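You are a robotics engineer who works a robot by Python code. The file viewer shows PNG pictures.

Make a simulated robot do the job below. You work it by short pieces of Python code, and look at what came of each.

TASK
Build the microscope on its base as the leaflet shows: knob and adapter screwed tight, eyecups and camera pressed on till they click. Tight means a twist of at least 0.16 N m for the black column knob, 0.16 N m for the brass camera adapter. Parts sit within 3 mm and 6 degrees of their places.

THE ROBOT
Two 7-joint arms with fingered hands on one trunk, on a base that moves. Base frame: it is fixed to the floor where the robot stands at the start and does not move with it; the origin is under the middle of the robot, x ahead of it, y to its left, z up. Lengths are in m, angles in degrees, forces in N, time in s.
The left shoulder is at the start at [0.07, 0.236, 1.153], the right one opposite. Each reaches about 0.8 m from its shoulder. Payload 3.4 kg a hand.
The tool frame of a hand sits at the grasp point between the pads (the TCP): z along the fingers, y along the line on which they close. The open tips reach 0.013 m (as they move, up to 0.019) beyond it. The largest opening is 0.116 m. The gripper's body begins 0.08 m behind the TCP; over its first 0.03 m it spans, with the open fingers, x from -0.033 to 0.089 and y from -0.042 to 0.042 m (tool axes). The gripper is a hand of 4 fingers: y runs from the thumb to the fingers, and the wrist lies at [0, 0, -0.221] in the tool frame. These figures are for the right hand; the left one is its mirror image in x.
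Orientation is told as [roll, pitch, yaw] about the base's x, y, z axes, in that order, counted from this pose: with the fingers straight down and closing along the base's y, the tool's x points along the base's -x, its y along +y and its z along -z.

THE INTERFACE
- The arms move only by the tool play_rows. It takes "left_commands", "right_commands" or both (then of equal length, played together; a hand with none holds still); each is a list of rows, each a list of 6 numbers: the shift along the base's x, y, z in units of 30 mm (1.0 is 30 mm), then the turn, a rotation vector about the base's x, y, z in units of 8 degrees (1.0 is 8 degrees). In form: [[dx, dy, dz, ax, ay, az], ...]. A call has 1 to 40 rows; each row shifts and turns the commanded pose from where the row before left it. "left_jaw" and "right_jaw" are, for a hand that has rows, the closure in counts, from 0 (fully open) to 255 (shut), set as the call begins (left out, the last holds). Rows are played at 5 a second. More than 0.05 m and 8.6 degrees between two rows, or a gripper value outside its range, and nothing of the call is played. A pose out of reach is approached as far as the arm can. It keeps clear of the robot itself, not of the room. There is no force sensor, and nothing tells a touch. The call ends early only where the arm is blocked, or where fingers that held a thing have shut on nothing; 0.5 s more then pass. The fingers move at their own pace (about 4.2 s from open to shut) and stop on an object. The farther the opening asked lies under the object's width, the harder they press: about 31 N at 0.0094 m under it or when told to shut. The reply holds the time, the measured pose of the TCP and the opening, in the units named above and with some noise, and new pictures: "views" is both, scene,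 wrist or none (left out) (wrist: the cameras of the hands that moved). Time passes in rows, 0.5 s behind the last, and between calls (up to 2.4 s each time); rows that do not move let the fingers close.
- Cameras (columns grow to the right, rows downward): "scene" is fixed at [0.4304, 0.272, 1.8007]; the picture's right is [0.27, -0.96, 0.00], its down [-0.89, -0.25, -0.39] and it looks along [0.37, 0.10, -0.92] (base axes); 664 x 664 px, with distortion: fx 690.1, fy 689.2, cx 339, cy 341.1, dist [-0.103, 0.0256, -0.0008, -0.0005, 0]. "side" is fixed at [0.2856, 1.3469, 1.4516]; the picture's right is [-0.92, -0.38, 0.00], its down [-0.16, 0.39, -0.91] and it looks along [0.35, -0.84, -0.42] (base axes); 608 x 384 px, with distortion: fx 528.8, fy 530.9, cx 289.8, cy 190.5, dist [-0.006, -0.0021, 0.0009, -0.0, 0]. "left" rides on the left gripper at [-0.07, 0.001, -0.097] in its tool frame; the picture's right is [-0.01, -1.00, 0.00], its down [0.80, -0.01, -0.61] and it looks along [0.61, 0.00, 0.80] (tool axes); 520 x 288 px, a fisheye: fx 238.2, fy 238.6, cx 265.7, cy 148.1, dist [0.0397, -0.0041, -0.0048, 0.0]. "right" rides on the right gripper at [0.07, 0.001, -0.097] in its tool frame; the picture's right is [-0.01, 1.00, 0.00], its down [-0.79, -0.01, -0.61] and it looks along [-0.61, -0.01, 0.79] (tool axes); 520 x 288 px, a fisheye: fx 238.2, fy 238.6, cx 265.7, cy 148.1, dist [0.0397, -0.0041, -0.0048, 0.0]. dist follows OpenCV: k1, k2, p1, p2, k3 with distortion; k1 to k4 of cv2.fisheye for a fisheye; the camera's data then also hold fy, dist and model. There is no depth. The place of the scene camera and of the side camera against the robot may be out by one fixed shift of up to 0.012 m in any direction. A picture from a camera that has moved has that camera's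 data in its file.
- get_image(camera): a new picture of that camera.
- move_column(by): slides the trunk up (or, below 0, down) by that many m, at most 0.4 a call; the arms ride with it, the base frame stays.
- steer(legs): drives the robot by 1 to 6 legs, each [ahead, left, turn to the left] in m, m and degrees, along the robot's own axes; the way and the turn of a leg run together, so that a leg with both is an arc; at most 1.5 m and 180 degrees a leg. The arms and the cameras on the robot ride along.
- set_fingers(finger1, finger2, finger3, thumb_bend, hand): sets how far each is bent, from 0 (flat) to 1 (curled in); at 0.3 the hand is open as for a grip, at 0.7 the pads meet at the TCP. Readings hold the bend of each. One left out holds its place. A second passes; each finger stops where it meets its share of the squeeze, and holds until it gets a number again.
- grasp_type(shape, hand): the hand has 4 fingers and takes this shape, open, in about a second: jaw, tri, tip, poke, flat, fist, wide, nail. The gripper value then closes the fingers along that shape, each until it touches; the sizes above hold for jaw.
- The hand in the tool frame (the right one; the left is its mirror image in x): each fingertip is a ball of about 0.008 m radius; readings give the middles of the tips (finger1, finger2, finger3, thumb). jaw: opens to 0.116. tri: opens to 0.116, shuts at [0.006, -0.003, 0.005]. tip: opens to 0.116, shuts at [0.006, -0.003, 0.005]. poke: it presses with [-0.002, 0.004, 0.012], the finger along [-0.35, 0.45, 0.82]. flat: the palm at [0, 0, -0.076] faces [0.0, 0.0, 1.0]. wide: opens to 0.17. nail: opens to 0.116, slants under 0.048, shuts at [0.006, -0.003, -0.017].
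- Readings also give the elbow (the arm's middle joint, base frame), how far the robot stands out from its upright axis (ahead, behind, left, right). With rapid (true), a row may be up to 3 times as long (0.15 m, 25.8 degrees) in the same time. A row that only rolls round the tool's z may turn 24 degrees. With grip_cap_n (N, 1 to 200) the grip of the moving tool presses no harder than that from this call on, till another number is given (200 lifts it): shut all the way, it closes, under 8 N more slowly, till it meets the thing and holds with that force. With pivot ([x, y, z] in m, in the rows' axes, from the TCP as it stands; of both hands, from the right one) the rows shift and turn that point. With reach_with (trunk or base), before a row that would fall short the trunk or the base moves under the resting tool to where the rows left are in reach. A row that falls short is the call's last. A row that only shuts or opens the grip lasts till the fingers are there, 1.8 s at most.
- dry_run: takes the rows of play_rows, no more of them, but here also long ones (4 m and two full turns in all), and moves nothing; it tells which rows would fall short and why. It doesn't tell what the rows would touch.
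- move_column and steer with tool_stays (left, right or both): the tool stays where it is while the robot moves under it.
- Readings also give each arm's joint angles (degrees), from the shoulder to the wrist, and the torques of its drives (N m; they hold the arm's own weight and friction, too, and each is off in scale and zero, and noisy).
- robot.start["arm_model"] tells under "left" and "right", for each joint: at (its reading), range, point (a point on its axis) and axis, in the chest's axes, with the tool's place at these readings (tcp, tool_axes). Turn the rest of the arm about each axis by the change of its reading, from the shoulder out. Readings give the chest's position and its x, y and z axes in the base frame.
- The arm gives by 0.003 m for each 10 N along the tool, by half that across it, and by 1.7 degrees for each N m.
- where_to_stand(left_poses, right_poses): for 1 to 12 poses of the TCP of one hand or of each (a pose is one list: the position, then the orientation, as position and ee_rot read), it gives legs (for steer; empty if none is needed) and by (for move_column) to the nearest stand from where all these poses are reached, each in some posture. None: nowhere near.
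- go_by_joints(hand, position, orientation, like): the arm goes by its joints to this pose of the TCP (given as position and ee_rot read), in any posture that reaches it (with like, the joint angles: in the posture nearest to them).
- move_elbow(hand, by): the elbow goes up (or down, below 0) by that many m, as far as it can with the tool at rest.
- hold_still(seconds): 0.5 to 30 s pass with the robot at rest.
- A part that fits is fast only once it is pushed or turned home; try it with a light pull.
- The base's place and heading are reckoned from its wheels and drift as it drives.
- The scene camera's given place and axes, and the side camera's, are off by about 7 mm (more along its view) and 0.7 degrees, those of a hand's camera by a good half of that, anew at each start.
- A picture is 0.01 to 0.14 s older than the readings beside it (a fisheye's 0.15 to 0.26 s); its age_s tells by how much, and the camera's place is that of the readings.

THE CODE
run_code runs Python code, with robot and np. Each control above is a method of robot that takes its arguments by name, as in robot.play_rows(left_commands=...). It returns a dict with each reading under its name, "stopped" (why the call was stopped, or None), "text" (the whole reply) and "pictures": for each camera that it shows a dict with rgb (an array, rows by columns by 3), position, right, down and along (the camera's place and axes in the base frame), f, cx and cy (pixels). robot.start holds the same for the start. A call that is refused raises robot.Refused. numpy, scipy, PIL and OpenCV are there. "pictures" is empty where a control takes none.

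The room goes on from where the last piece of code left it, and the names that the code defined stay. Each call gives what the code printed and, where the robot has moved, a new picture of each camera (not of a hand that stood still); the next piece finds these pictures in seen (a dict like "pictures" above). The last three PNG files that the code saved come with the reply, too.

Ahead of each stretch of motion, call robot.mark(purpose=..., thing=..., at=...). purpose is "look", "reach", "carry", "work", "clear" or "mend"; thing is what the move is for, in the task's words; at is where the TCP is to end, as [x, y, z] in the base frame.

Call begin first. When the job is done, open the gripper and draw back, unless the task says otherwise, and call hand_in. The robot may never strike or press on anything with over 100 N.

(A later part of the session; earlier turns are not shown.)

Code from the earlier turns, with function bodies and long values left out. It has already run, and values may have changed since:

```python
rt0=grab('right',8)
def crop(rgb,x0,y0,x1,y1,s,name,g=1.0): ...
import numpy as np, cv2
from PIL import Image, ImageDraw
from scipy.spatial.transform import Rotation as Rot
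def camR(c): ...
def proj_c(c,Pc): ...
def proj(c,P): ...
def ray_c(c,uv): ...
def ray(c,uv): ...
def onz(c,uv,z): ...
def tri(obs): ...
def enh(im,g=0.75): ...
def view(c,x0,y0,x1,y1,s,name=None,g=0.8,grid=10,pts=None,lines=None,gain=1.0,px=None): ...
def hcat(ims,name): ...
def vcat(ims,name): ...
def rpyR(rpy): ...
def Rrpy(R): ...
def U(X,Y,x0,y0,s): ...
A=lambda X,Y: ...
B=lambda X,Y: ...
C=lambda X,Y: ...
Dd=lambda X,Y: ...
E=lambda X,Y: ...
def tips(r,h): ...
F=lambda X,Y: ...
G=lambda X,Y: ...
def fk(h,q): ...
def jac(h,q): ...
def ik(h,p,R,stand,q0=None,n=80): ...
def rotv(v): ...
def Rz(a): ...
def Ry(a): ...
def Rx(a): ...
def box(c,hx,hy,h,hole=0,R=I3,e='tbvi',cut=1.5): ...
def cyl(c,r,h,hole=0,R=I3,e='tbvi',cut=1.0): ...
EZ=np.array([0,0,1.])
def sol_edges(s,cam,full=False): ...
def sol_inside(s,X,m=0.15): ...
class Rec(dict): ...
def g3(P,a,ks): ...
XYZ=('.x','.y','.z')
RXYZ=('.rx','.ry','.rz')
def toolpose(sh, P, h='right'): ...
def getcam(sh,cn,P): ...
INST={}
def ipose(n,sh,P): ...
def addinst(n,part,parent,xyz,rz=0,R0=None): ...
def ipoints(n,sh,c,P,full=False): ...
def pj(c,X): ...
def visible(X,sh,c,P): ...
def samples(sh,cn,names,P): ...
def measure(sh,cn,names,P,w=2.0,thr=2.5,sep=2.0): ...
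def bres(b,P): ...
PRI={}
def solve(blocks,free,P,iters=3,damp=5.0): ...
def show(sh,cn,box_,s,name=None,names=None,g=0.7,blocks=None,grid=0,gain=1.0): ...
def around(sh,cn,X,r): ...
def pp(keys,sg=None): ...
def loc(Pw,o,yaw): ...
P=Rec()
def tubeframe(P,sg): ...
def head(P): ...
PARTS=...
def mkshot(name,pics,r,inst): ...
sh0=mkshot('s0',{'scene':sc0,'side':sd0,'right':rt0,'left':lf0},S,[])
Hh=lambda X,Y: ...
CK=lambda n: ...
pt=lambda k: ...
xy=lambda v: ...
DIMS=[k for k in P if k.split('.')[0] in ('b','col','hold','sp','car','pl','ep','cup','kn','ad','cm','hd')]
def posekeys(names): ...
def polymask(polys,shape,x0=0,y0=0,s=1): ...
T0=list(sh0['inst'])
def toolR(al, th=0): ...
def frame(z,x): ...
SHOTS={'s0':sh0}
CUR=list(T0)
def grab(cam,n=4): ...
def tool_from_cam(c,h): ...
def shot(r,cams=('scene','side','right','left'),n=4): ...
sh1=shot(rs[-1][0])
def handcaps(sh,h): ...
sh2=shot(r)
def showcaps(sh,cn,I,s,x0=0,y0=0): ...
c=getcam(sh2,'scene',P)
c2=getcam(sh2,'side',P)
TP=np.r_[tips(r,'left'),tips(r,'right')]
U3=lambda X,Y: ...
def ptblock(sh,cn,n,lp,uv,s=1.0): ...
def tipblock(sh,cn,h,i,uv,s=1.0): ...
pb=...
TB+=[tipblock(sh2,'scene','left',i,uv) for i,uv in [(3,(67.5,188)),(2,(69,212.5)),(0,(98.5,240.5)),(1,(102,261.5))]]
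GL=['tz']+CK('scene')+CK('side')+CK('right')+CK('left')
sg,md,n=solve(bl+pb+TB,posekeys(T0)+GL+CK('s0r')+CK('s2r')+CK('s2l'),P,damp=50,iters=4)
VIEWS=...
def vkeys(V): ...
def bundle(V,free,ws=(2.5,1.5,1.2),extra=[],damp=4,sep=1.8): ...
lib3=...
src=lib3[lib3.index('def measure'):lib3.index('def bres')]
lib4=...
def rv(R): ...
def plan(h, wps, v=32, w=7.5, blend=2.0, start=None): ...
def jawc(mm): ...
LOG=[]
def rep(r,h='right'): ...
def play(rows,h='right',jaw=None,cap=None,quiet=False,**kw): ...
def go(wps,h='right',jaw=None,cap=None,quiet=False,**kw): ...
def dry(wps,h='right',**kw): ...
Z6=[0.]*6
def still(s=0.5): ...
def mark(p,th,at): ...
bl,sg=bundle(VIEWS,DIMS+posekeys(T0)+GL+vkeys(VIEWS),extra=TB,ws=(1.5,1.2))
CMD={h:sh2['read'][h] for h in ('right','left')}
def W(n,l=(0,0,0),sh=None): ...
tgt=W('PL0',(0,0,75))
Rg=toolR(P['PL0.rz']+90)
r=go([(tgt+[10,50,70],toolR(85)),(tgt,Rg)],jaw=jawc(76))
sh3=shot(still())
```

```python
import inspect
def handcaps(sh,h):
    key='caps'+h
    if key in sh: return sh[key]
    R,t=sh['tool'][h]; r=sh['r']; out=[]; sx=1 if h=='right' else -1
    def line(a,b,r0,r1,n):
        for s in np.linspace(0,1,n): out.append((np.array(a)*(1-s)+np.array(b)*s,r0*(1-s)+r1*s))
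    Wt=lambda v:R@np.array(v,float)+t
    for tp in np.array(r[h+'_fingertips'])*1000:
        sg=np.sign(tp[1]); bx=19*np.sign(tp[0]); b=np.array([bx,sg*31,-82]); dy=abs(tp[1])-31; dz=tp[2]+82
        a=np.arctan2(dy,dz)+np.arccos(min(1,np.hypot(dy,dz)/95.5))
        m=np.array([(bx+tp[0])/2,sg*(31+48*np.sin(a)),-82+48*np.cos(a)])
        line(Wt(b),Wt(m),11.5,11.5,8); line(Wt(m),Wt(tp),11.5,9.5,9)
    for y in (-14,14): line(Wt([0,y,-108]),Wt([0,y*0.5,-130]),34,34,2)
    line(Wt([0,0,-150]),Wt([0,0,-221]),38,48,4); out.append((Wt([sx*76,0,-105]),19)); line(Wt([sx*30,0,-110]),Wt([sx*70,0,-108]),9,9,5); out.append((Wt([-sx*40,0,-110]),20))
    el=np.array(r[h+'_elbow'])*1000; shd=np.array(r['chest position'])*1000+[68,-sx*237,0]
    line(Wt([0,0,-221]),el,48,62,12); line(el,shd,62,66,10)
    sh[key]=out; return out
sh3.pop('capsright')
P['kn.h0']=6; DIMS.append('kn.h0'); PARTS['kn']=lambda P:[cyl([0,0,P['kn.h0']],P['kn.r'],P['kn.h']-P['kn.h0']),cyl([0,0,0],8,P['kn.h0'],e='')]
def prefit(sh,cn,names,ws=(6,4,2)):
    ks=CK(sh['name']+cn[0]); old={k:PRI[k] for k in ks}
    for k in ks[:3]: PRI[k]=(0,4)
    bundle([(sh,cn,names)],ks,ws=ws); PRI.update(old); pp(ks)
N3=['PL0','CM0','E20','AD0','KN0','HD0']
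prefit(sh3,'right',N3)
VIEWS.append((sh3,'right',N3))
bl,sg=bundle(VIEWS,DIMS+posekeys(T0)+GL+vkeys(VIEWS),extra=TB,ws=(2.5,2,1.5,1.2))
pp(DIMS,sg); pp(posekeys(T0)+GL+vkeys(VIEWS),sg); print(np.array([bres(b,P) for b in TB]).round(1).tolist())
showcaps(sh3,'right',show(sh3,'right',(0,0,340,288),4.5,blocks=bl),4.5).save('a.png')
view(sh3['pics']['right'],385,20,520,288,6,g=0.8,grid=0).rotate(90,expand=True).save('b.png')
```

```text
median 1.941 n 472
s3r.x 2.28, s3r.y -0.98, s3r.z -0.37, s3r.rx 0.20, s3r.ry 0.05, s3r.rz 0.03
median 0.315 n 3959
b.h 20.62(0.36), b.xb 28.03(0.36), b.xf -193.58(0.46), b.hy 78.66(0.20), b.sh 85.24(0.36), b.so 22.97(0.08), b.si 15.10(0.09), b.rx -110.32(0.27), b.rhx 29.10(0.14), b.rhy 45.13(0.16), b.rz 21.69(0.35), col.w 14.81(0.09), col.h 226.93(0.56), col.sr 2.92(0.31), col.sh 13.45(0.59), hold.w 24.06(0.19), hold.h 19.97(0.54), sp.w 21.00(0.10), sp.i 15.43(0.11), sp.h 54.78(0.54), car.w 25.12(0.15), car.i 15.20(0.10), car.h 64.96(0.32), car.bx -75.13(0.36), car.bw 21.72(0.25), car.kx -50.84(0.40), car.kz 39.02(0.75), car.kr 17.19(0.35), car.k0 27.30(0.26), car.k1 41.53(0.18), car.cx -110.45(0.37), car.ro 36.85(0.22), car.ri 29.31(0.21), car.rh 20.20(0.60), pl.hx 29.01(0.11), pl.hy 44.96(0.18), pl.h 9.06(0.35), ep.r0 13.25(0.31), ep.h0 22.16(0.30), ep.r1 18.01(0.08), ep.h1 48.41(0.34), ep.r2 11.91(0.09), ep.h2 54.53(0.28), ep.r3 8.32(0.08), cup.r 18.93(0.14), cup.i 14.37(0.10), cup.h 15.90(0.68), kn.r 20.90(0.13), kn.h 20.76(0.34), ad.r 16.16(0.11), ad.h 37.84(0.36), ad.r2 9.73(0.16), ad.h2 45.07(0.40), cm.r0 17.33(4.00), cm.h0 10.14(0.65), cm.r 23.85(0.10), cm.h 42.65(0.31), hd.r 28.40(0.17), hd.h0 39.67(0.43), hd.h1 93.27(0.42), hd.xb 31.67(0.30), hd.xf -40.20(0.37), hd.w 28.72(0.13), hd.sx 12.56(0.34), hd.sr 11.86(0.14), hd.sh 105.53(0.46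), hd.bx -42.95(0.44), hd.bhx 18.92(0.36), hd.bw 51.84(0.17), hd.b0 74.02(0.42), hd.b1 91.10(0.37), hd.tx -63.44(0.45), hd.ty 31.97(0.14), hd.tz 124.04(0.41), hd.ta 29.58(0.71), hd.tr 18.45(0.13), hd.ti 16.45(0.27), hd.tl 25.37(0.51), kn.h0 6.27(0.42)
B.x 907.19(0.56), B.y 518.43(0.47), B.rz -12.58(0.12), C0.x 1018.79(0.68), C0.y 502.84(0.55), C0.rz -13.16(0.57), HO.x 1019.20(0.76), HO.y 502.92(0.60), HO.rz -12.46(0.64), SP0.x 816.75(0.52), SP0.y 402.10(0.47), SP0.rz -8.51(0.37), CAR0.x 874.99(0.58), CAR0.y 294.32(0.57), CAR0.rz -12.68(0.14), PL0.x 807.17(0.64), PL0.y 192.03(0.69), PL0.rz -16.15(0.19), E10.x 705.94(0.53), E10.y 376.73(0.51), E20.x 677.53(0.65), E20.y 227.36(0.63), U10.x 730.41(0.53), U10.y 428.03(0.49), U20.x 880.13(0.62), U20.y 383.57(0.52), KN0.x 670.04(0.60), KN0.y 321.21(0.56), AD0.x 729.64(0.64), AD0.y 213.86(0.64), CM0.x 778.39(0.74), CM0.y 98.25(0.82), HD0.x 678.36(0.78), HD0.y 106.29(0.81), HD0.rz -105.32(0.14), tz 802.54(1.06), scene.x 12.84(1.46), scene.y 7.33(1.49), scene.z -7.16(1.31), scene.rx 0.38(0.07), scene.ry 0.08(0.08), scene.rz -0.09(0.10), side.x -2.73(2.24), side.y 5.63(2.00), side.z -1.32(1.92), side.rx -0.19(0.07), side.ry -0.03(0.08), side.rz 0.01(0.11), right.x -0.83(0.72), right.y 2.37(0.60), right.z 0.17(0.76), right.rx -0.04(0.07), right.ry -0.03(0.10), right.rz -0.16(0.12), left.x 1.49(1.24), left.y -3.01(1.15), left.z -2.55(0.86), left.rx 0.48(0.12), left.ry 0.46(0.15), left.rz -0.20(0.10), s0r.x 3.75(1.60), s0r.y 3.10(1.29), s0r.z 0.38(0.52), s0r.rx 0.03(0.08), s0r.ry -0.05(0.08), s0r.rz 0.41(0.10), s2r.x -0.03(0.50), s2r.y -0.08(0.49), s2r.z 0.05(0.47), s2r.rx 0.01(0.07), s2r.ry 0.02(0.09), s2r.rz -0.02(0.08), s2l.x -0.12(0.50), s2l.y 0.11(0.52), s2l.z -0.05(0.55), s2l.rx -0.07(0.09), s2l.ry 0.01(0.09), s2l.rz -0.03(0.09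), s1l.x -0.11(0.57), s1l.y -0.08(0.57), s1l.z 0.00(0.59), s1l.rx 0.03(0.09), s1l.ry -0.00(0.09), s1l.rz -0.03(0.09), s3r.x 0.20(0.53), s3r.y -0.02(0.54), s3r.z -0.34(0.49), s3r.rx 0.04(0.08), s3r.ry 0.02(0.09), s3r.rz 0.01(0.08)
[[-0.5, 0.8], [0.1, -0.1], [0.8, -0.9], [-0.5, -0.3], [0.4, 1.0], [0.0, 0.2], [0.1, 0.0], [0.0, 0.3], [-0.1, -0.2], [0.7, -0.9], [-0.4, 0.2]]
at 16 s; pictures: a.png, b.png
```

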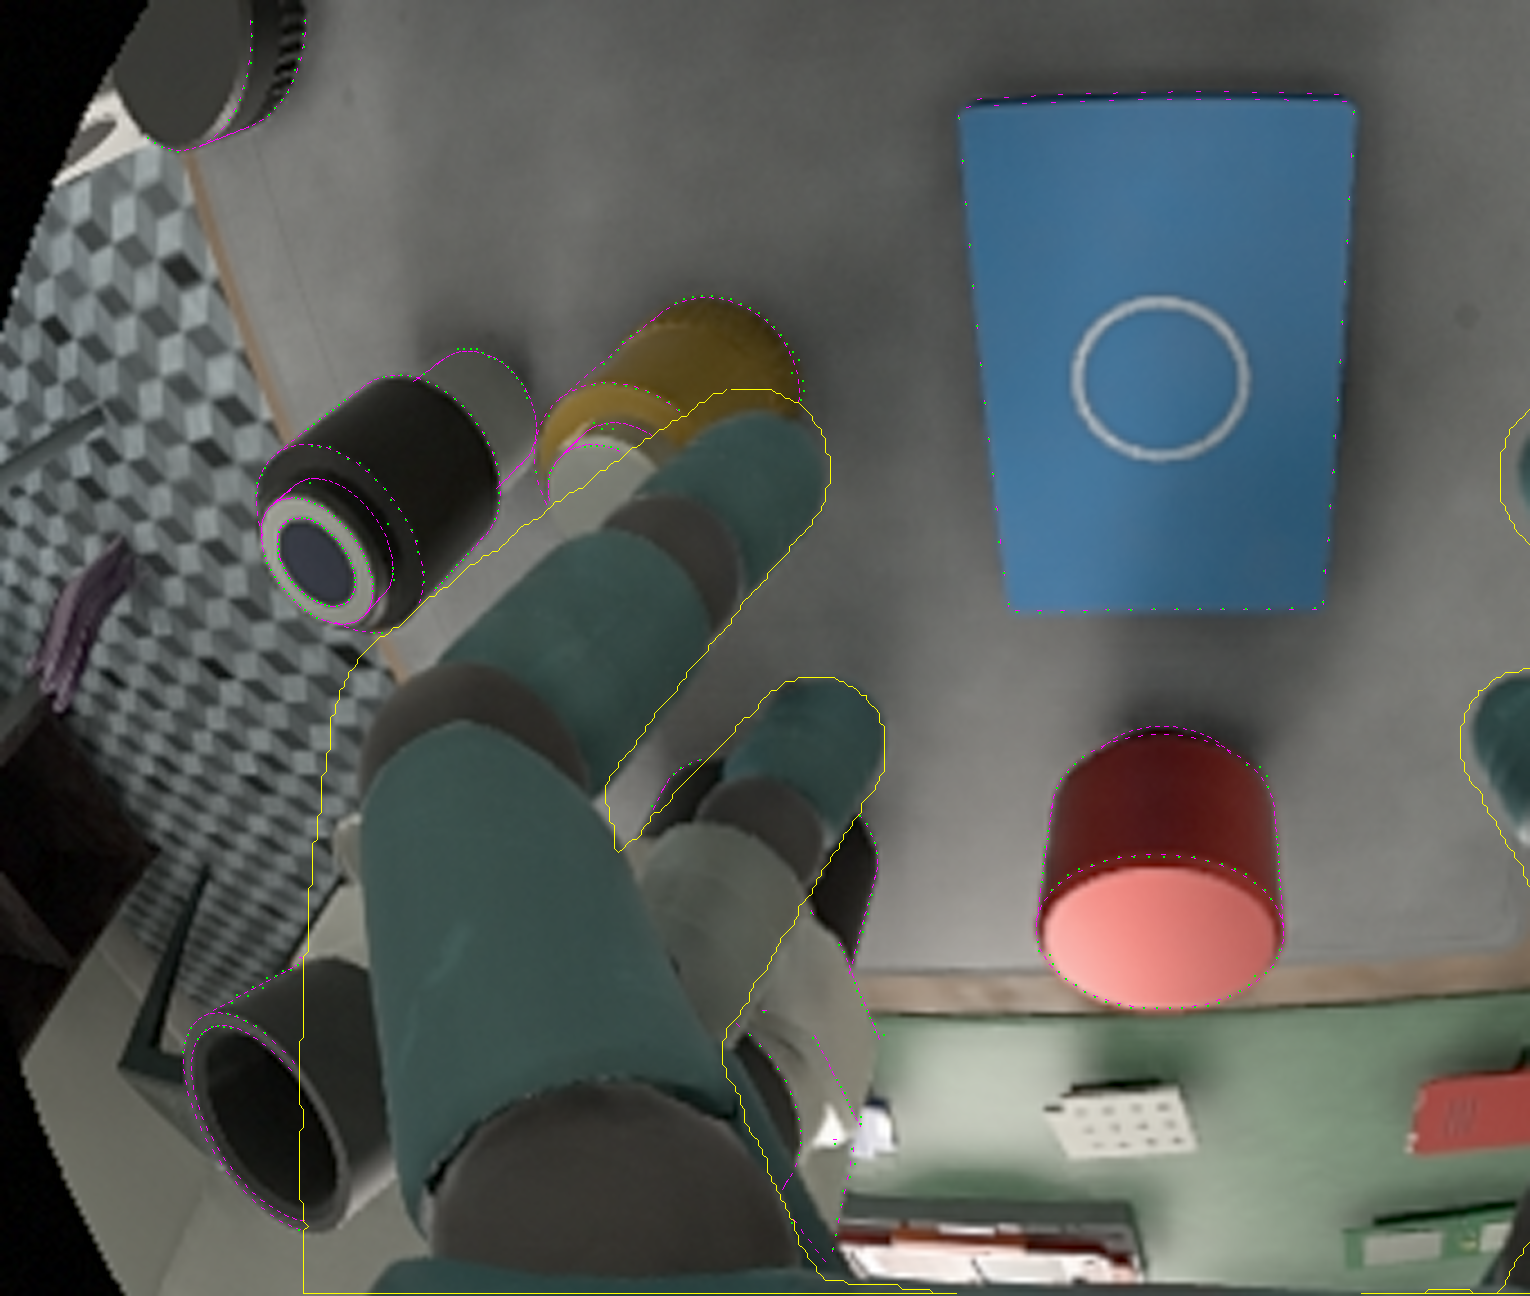

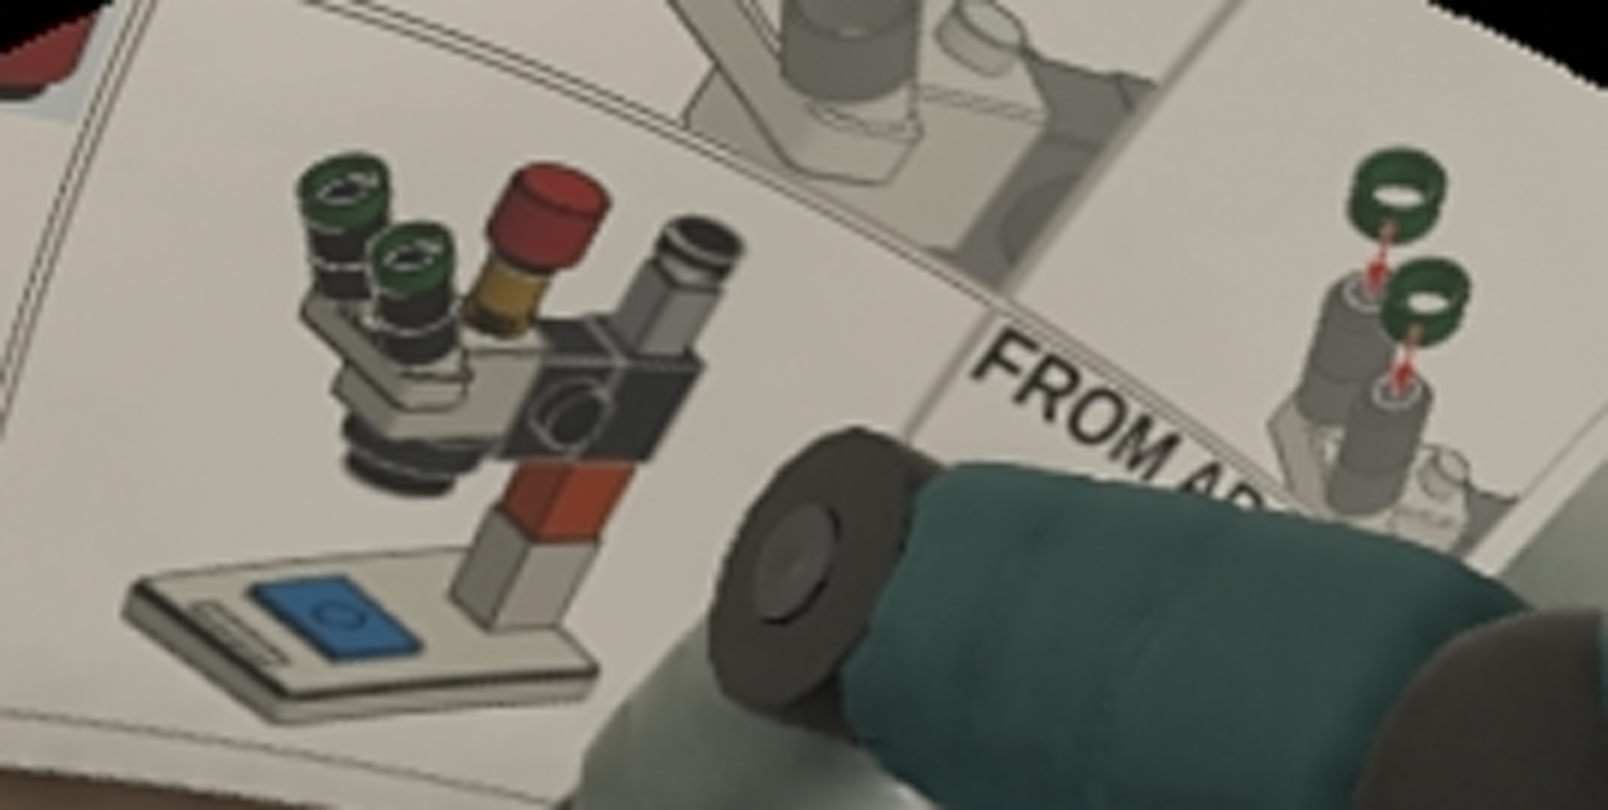

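```python
def sync(sh,h='right'):
    CMD[h]=toolpose(sh,P,h)
sync(sh3)
tgt=W('PL0',(0,0,13.7)); Rg=toolR(P['PL0.rz']+90)
mark('reach','blue stage plate',tgt)
r=go([(tgt+[0,0,15],Rg,20),(tgt,Rg,8)],jaw=jawc(70)); print(r['right_fingertips'])
r=play([Z6]*2,jaw=255,cap=16); print(r['right_fingertips'],r['right_bend'])
sh4=shot(still()); rep(last); print(last['right_fingertips'])
show(sh4,'right',(0,0,520,288),3,'a.png')
```

```text
t 18.3 stop None pos [806.9 195.1 815. ] err [-0.3  3.1 -1.2] [ 0.07 -0.12 -0.25] w 0.07 q [54.0, 67.4, -93.8, 99.6, 67.4, -56.6, 55.6] tau [7.48, 3.42, 5.55, 1.08, -0.01, -0.05, 0.1]
[[0.0196, 0.0428, 0.0052], [-0.0195, 0.0433, 0.0045], [-0.0195, -0.0433, 0.0046], [0.0191, -0.0421, 0.005]]
t 19.7 stop None pos [806.4 195.3 814.6] err [-0.8  3.3 -1.6] [ 0.1  -0.03 -0.15] w 0.0523 q [54.0, 67.4, -93.8, 99.6, 67.4, -56.5, 55.6] tau [8.29, 3.68, 5.5, 0.66, 0.16, 0.0, 0.06]
[[0.0187, 0.0353, 0.0041], [-0.0189, 0.0351, 0.0032], [-0.0191, -0.0344, 0.0033], [0.0193, -0.0332, 0.0038]] [0.52, 0.52, 0.52, 0.51]
s4 tool [806.1 195.6 817.8] [  -0.17    0.15 -106.48] read-cam [ 0.3 -0.3 -3.2] [-0.07 -0.05  0.18]
t 20.2 stop None pos [806.4 195.3 814.6] err [-0.8  3.3 -1.6] [ 0.12  0.07 -0.15] w 0.0523 q [54.0, 67.4, -93.8, 99.6, 67.4, -56.5, 55.6] tau [8.16, 3.21, 5.85, 0.47, 0.09, -0.01, 0.04]
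[[0.0187, 0.0353, 0.0041], [-0.0189, 0.0351, 0.0032], [-0.0191, -0.0344, 0.0033], [0.0193, -0.0332, 0.0038]]
at 20 s; pictures: scene, right, side, a.png
```

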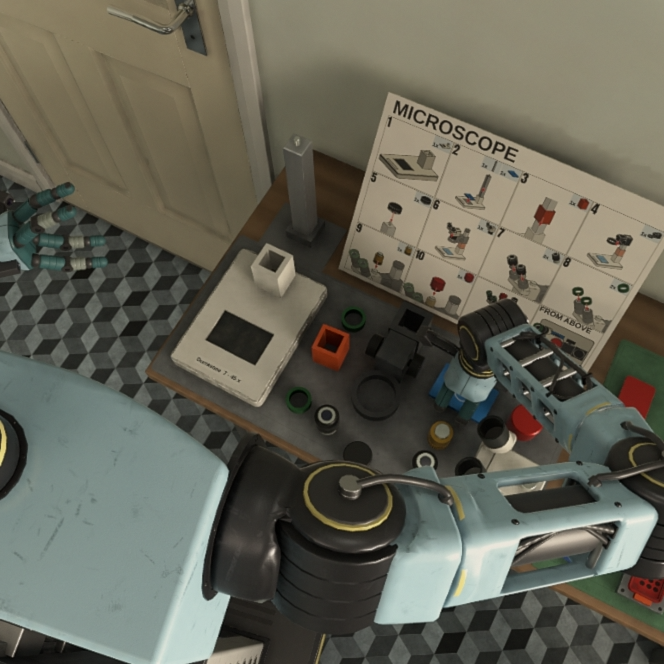

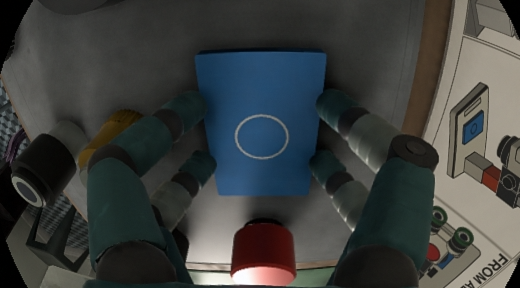

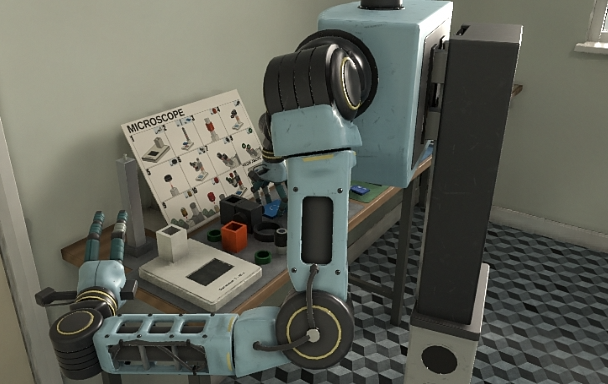

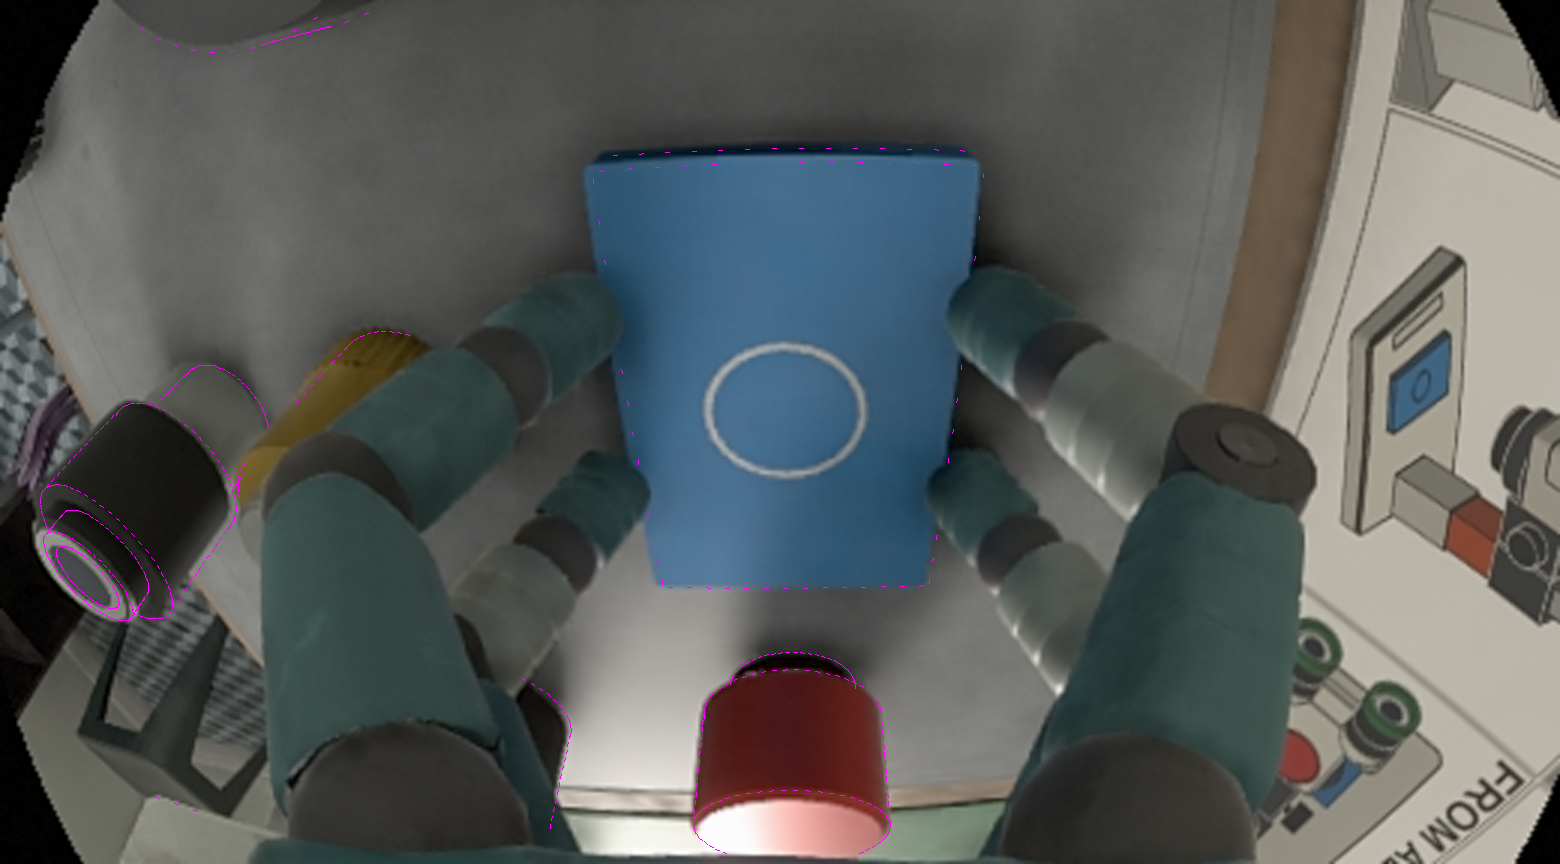

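```python
N4=['CM0','E20','AD0','HD0','CAR0']
prefit(sh4,'right',N4,ws=(3,2,1.5))
prefit(sh4,'right',['PL0'],ws=(3,2,1.5))
def loosen(sh,s=1.0,a=0.15):
    for h in 'rl':
        for k in XYZ: PRI[sh['name']+h+k]=(0,s)
        for k in RXYZ: PRI[sh['name']+h+k]=(0,a)
for s_ in (sh1,sh2,sh3,sh4): loosen(s_)
VIEWS.append((sh4,'right',N4))
bl,sg=bundle(VIEWS,DIMS+posekeys(T0)+GL+vkeys(VIEWS),extra=TB,ws=(2,1.5,1.2))
pp(['pl.h','cm.r0']+GL+vkeys(VIEWS),sg)
addinst('PL1','pl','table',g3(P,'PL0',XYZ),P['PL0.rz']); sh4['inst']=[n if n!='PL0' else 'PL1' for n in sh4['inst']]
b2,s2=bundle([(sh4,'right',['PL1'])],CK('PL1')); pp(CK('PL1'),s2); pp(CK('PL0'))
hcat([show(sh4,'side',(250,170,290,225),14,names=[]),show(sh4,'left',(170,105,230,160),12,names=['PL1'])],'a.png')
for r_,c_ in LOG: print(r_['chest position'],r_['right_position'],(fk('right',r_['right_joint angles'])[0]@np.array(r_['chest axes'])+r_['chest position']).round(4))
```

```text
median 0.605 n 313
s4r.x 0.12, s4r.y -1.58, s4r.z -0.66, s4r.rx -0.03, s4r.ry -0.16, s4r.rz -0.01
median 0.439 n 63
s4r.x 0.79, s4r.y -1.62, s4r.z -0.87, s4r.rx -0.02, s4r.ry 0.00, s4r.rz 0.03
median 0.322 n 4280
pl.h 8.90(0.33), cm.r0 16.99(0.34), tz 802.59(1.07), scene.x 13.14(1.52), scene.y 7.18(1.57), scene.z -7.47(1.51), scene.rx 0.41(0.07), scene.ry 0.09(0.08), scene.rz -0.09(0.11), side.x -1.92(2.43), side.y 5.39(2.19), side.z -1.06(1.97), side.rx -0.16(0.07), side.ry -0.01(0.08), side.rz -0.01(0.12), right.x -1.17(0.76), right.y 2.25(0.63), right.z 0.29(0.79), right.rx -0.10(0.08), right.ry -0.01(0.10), right.rz -0.17(0.14), left.x 1.43(1.29), left.y -3.25(1.27), left.z -2.54(0.97), left.rx 0.43(0.14), left.ry 0.45(0.16), left.rz -0.18(0.13), s0r.x 3.49(1.70), s0r.y 3.53(1.43), s0r.z 0.34(0.53), s0r.rx 0.01(0.08), s0r.ry -0.04(0.08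), s0r.rz 0.38(0.11), s2r.x -0.10(0.71), s2r.y 0.01(0.68), s2r.z 0.05(0.65), s2r.rx -0.01(0.09), s2r.ry 0.05(0.11), s2r.rz -0.03(0.10), s2l.x -0.14(0.74), s2l.y 0.30(0.77), s2l.z -0.10(0.86), s2l.rx -0.11(0.12), s2l.ry 0.01(0.12), s2l.rz -0.07(0.13), s1l.x -0.27(0.91), s1l.y -0.35(0.90), s1l.z 0.16(0.96), s1l.rx 0.03(0.12), s1l.ry 0.00(0.13), s1l.rz -0.02(0.12), s3r.x 0.18(0.62), s3r.y 0.71(0.63), s3r.z -0.38(0.55), s3r.rx 0.08(0.10), s3r.ry 0.07(0.11), s3r.rz 0.03(0.10), s4r.x 0.15(0.62), s4r.y -0.89(0.64), s4r.z -0.55(0.61), s4r.rx -0.03(0.10), s4r.ry -0.13(0.11), s4r.rz -0.02(0.11)
median 0.443 n 62
PL1.x 806.48(0.09), PL1.y 192.60(0.12), PL1.z 0.45(0.23), PL1.rx 0.22(0.27), PL1.ry 0.09(0.52), PL1.rz -16.34(0.15)
PL0.x 807.06, PL0.y 192.52, PL0.z 0.00, PL0.rx 0.00, PL0.ry 0.00, PL0.rz -16.13
[0.4262, 0.535, 1.2897] [0.8094, 0.189, 0.8768] [0.8096 0.1865 0.8782]
[0.4262, 0.535, 1.2897] [0.8091, 0.189, 0.8768] [0.8084 0.1875 0.8778]
[0.4254, 0.5349, 1.2934] [0.8069, 0.1951, 0.815] [0.8054 0.1928 0.8169]
[0.4254, 0.5349, 1.2934] [0.8064, 0.1953, 0.8146] [0.8057 0.1931 0.8169]
[0.4253, 0.5349, 1.2934] [0.8064, 0.1953, 0.8146] [0.8056 0.1931 0.8169]
at 20 s; pictures: a.png
```

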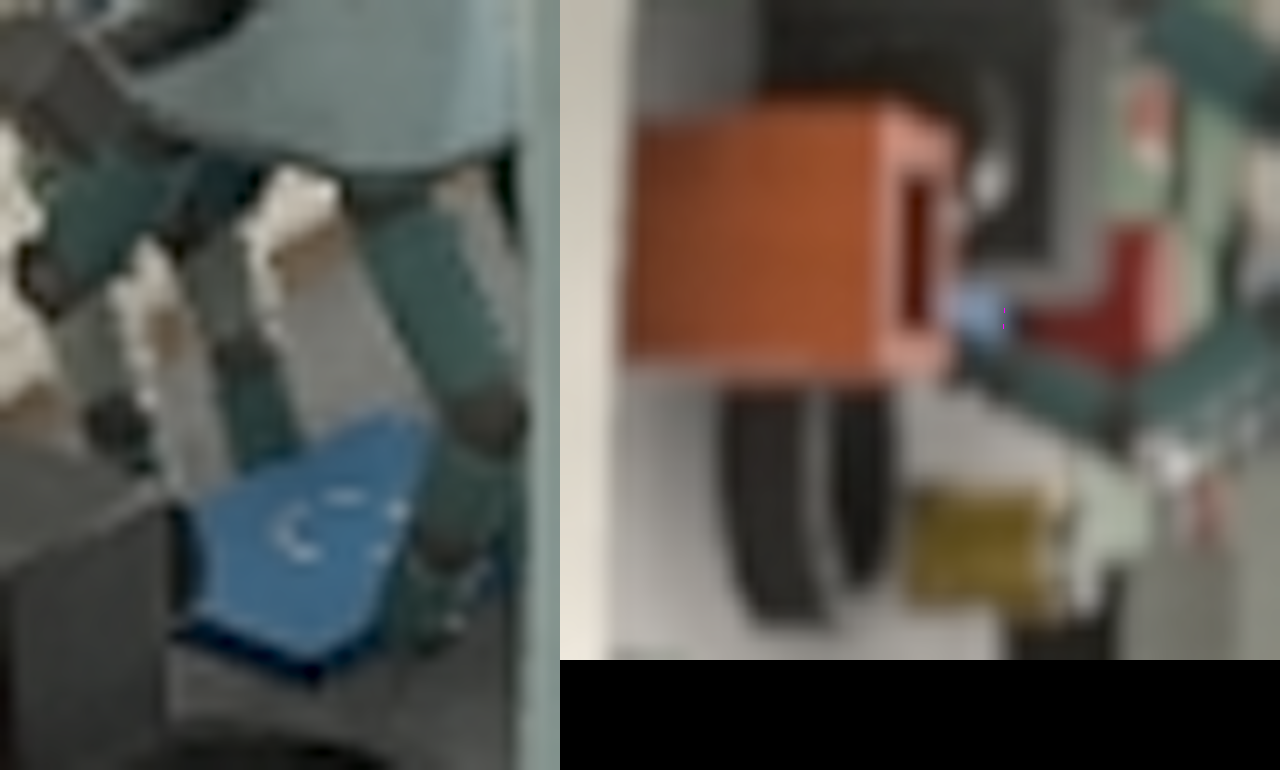

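```python
def fkpose(r,h='right'):
    p,R,_,_=fk(h,r[h+'_joint angles']); C_=np.array(r['chest axes']).T; u,s,vt=np.linalg.svd(C_@R)
    return u@vt,(C_@p+r['chest position'])*1000
def shot(r=None,cams=('scene','side','right','left'),n=4):
    r=r or last
    name='s%d'%len(SHOTS); sh=mkshot(name,{c:grab(c,n) for c in cams},r,CUR); sh['read']=dict(sh['tool']); sh['cmd']=CMD['right']
    sh['camt']={h:tool_from_cam(sh['pics'][h],h) for h in ('right','left') if h in cams}; sh['fk']=fkpose(r)
    for h in sh['camt']:
        a,b=sh['camt'][h],sh['read'][h]; sh['tool'][h]=(Rot.from_matrix([a[0],b[0]]).mean().as_matrix(),(a[1]+b[1])/2)
    loosen(sh,0.7,0.12); SHOTS[name]=sh
    R,t=sh['tool']['right']; print(name,'tool',t.round(1),Rrpy(R).round(2),'read',(sh['read']['right'][1]-t).round(1),'fk',(sh['fk'][1]-t).round(1),rv(sh['fk'][0]@R.T).round(2),'cmd',(CMD['right'][1]-t).round(1),rv(CMD['right'][0]@R.T).round(2))
    return sh
def setpose(n,R,t):
    # R,t in the parent's frame
    I=INST[n]
    if 'R0' in I: R=I['R0'].T@R; t=I['R0'].T@t
    if I['parent']=='table': t=t-EZ*P['tz']
    z=R[:,2]; ax=np.cross(EZ,z); v=ax/(np.linalg.norm(ax)+1e-12)*np.degrees(np.arccos(np.clip(z[2],-1,1))); Q=rotv(v).T@R
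    for k,x in zip(XYZ+RXYZ,[*t,v[0],v[1],np.degrees(np.arctan2(Q[1,0],Q[0,0]))]): P[n+k]=float(x)
def attach(old,new,sh,h='right'):
    R,t=ipose(old,sh,P); Rt,tt=toolpose(sh,P,h)
    addinst(new,INST[old]['part'],h,(0,0,0),0,R0=Rt.T@R); setpose(new,Rt.T@R,Rt.T@(t-tt))
def swap(old,new):
    CUR[CUR.index(old)]=new
def toolfor(n,R,t):
    # tool pose that puts in-hand instance n at world pose R,t
    I=INST[n]; Rl=I['R0']@rotv([P[n+'.rx'],P[n+'.ry'],0])@Rz(P[n+'.rz']); tl=I['R0']@g3(P,n,XYZ)
    Rt=R@Rl.T; return t-Rt@tl,Rt
def rel(n,ref,sh,lp=(0,0,0),lref=(0,0,0)):
    R,t=ipose(n,sh,P); Rr,tr=ipose(ref,sh,P); return (Rr.T@(R@np.array(lp,float)+t-tr)-lref).round(2),rv(Rr.T@R).round(2)
attach('PL1','PLh',sh4); swap('PL0','PLh'); sync(sh4)
RB=ipose('B',None,P)[0]
p1,R1=toolfor('PLh',RB,W('B',(P['b.rx'],0,P['b.rz']+9))); t0=CMD['right'][1]
mark('carry','blue stage plate',p1-[0,0,10])
r=go([(t0+[0,0,15],None,8),(t0+[0,10,85],None,22),(np.r_[p1[:2]+[0,-20],t0[2]+85],R1),(p1+[0,0,20],R1,20),(p1,R1,10)])
sh5=shot(still()); print(last['right_fingertips'])
show(sh5,'right',(130,0,400,230),5,'a.png'); hcat([show(sh5,'side',(170,235,250,300),9,names=[]),show(sh5,'left',(130,100,200,180),9,names=[])],'b.png')
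```

```text
t 25.7 stop None pos [800.6 544.3 846.1] err [ 1.5 -0.6 -1.4] [-0.2   0.36  0.37] w 0.0521 q [57.1, 14.0, -94.1, 88.9, 57.7, -78.7, 91.6] tau [11.17, -2.63, 6.12, 2.31, 0.15, -0.13, 0.0]
s5 tool [800.8 543.6 846.8] [  -0.12   -0.31 -102.4 ] read [ 0.1  0.3 -0.5] fk [-0.9 -0.3 -0.7] [ 0.09 -0.18  0.02] cmd [-1.7  1.3  0.7] [ 0.23 -0.29 -0.37]
[[0.0187, 0.0353, 0.0041], [-0.0189, 0.0351, 0.0032], [-0.0191, -0.0334, 0.0034], [0.0193, -0.0332, 0.0038]]
at 26 s; pictures: scene, right, side, a.png, b.png
```

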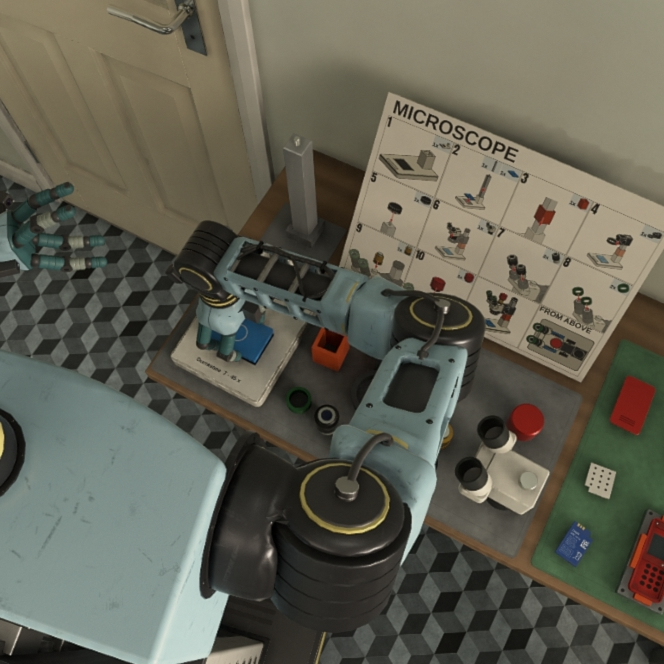

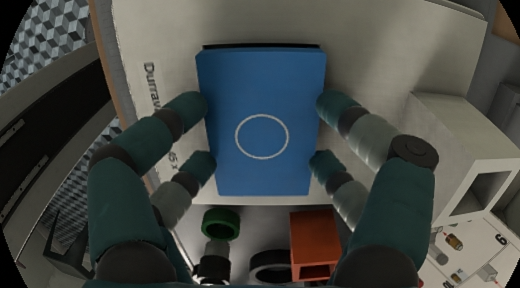

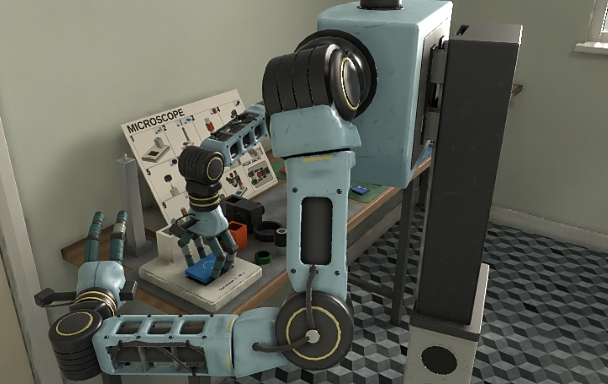

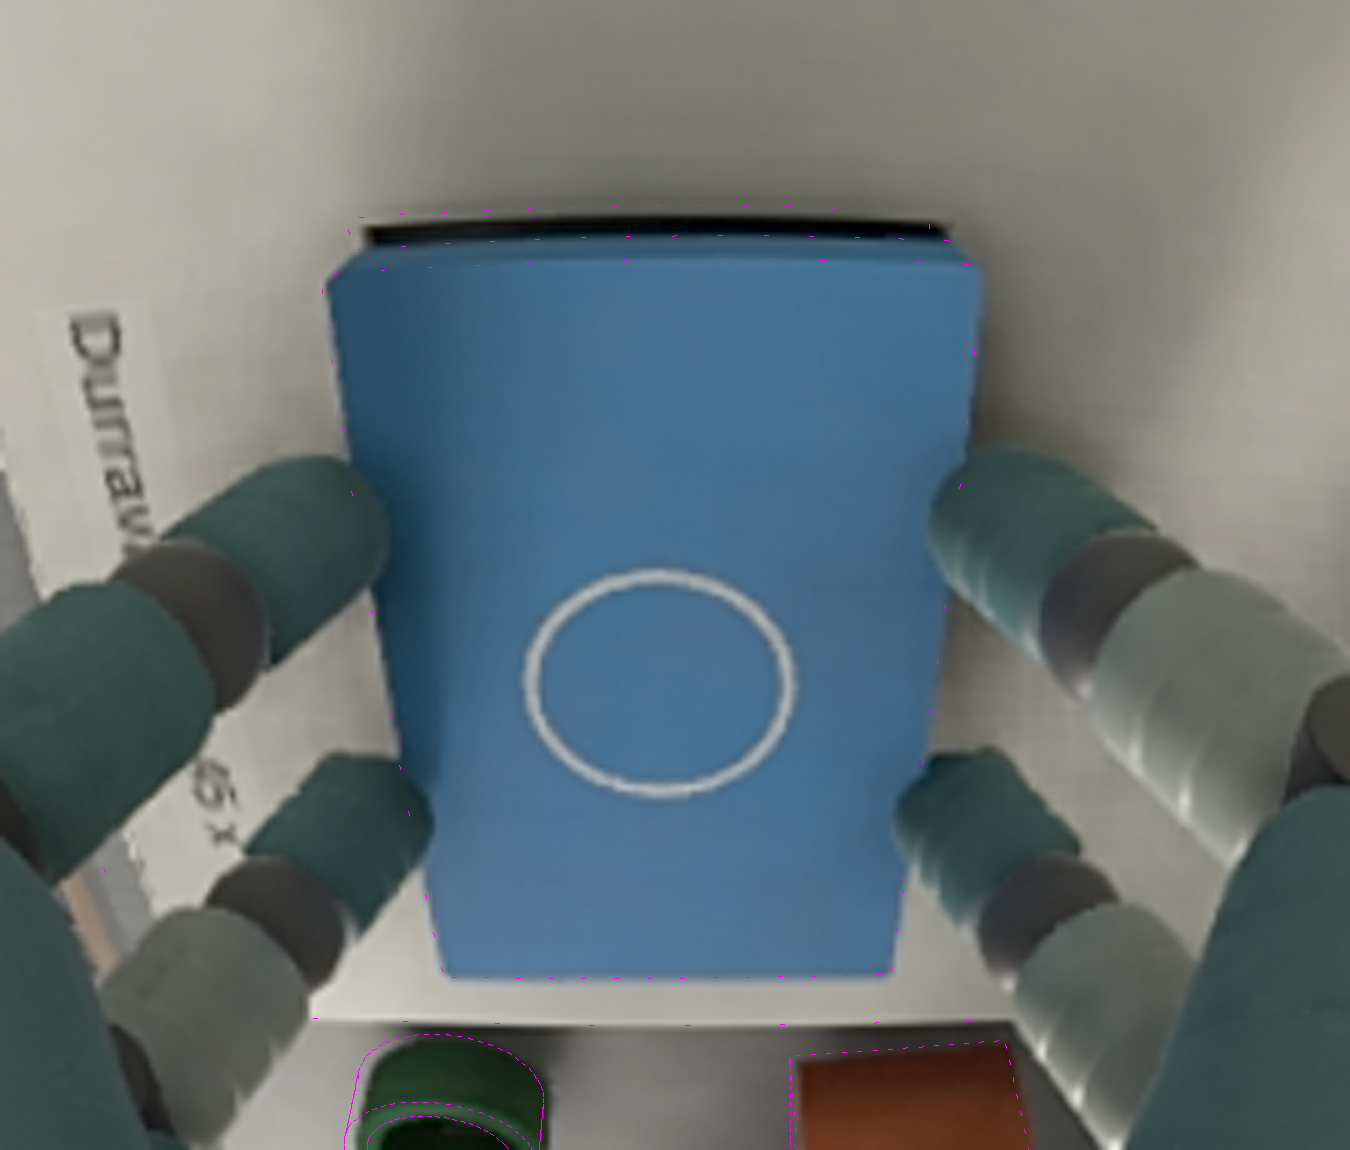

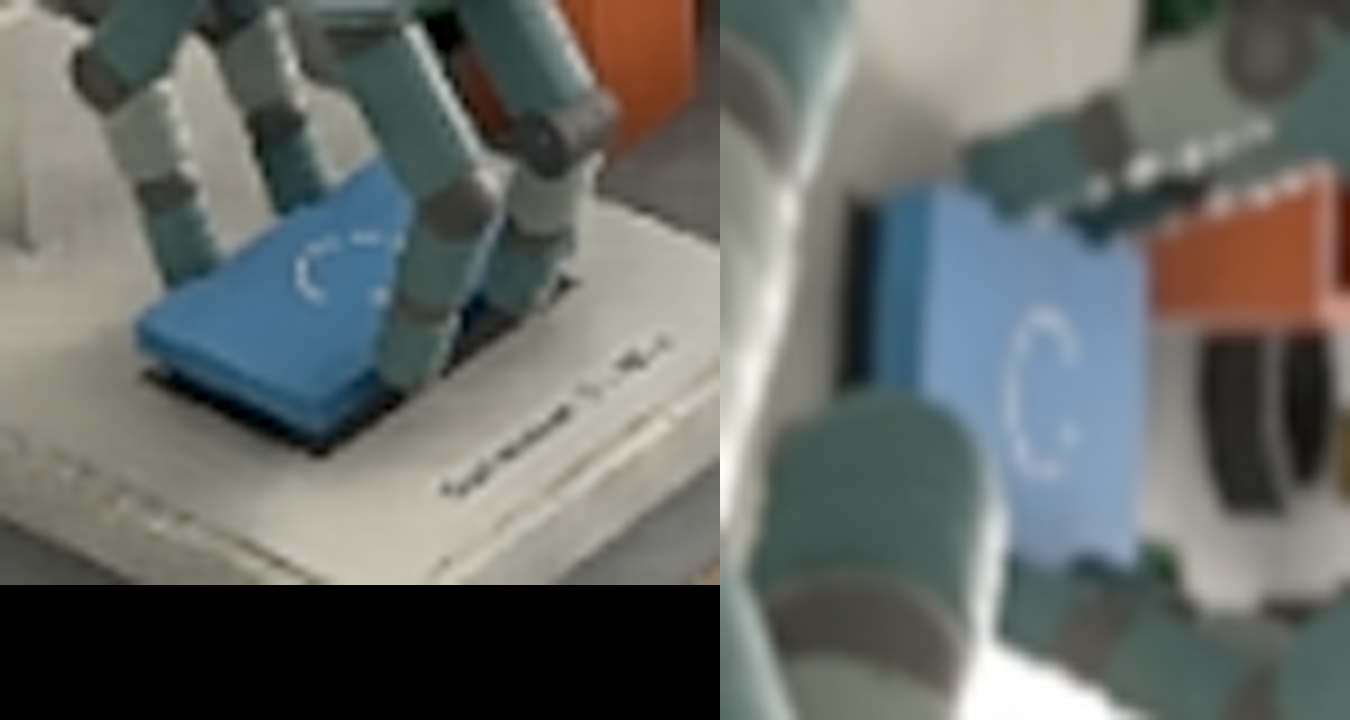

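```python
c=sh5['pics']['right']
hcat([view(c,190,32,220,62,22,g=0.7,grid=5),view(c,305,32,335,62,22,g=0.7,grid=5)],'a.png')
N5=['B','SP0','U10','E10','CAR0','HO','C0']
prefit(sh5,'right',N5,ws=(3,2,1.5))
VIEWS+=[(sh5,'right',N5+['PLh']),(sh5,'scene',['PLh']),(sh5,'side',['PLh'])]
XK=CK('PLh')
bl,sg=bundle(VIEWS,DIMS+posekeys(T0)+GL+vkeys(VIEWS)+XK,extra=TB,ws=(2,1.5,1.2))
pp([k for k in DIMS if k[:2] in('b.','pl','sp')]+posekeys(['B'])+['tz']+CK('right')+CK('s5r')+XK,sg)
print(rel('PLh','B',sh5,lref=(P['b.rx'],0,P['b.rz'])))
show(sh5,'right',(0,0,520,288),3,'b.png',blocks=bl)
```

```text
median 0.58 n 572
s5r.x -1.24, s5r.y 1.14, s5r.z 0.08, s5r.rx 0.02, s5r.ry 0.16, s5r.rz 0.01
median 0.323 n 4965
b.h 19.63(0.22), b.xb 28.67(0.29), b.xf -190.71(0.36), b.hy 78.80(0.18), b.sh 85.06(0.22), b.so 22.94(0.06), b.si 15.04(0.06), b.rx -110.20(0.24), b.rhx 29.05(0.13), b.rhy 45.12(0.12), b.rz 21.68(0.26), sp.w 20.92(0.07), sp.i 15.45(0.08), sp.h 54.90(0.16), pl.hx 29.00(0.09), pl.hy 44.91(0.16), pl.h 8.55(0.25), B.x 907.10(0.57), B.y 518.44(0.54), B.rz -12.71(0.10), tz 803.27(0.88), right.x -0.85(0.62), right.y 1.81(0.55), right.z 0.05(0.72), right.rx -0.09(0.07), right.ry -0.02(0.08), right.rz -0.12(0.11), s5r.x -0.60(0.50), s5r.y 0.49(0.53), s5r.z 0.08(0.45), s5r.rx -0.02(0.08), s5r.ry 0.05(0.08), s5r.rz -0.03(0.08), PLh.x 0.43(0.53), PLh.y -1.83(0.63), PLh.z -13.51(0.79), PLh.rx -0.85(0.26), PLh.ry -0.38(0.41), PLh.rz -0.13(0.17)
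(array([ 0.61, -0.4 ,  8.43]), array([-1.17, -0.11,  0.32]))
at 26 s; pictures: a.png, b.png
```

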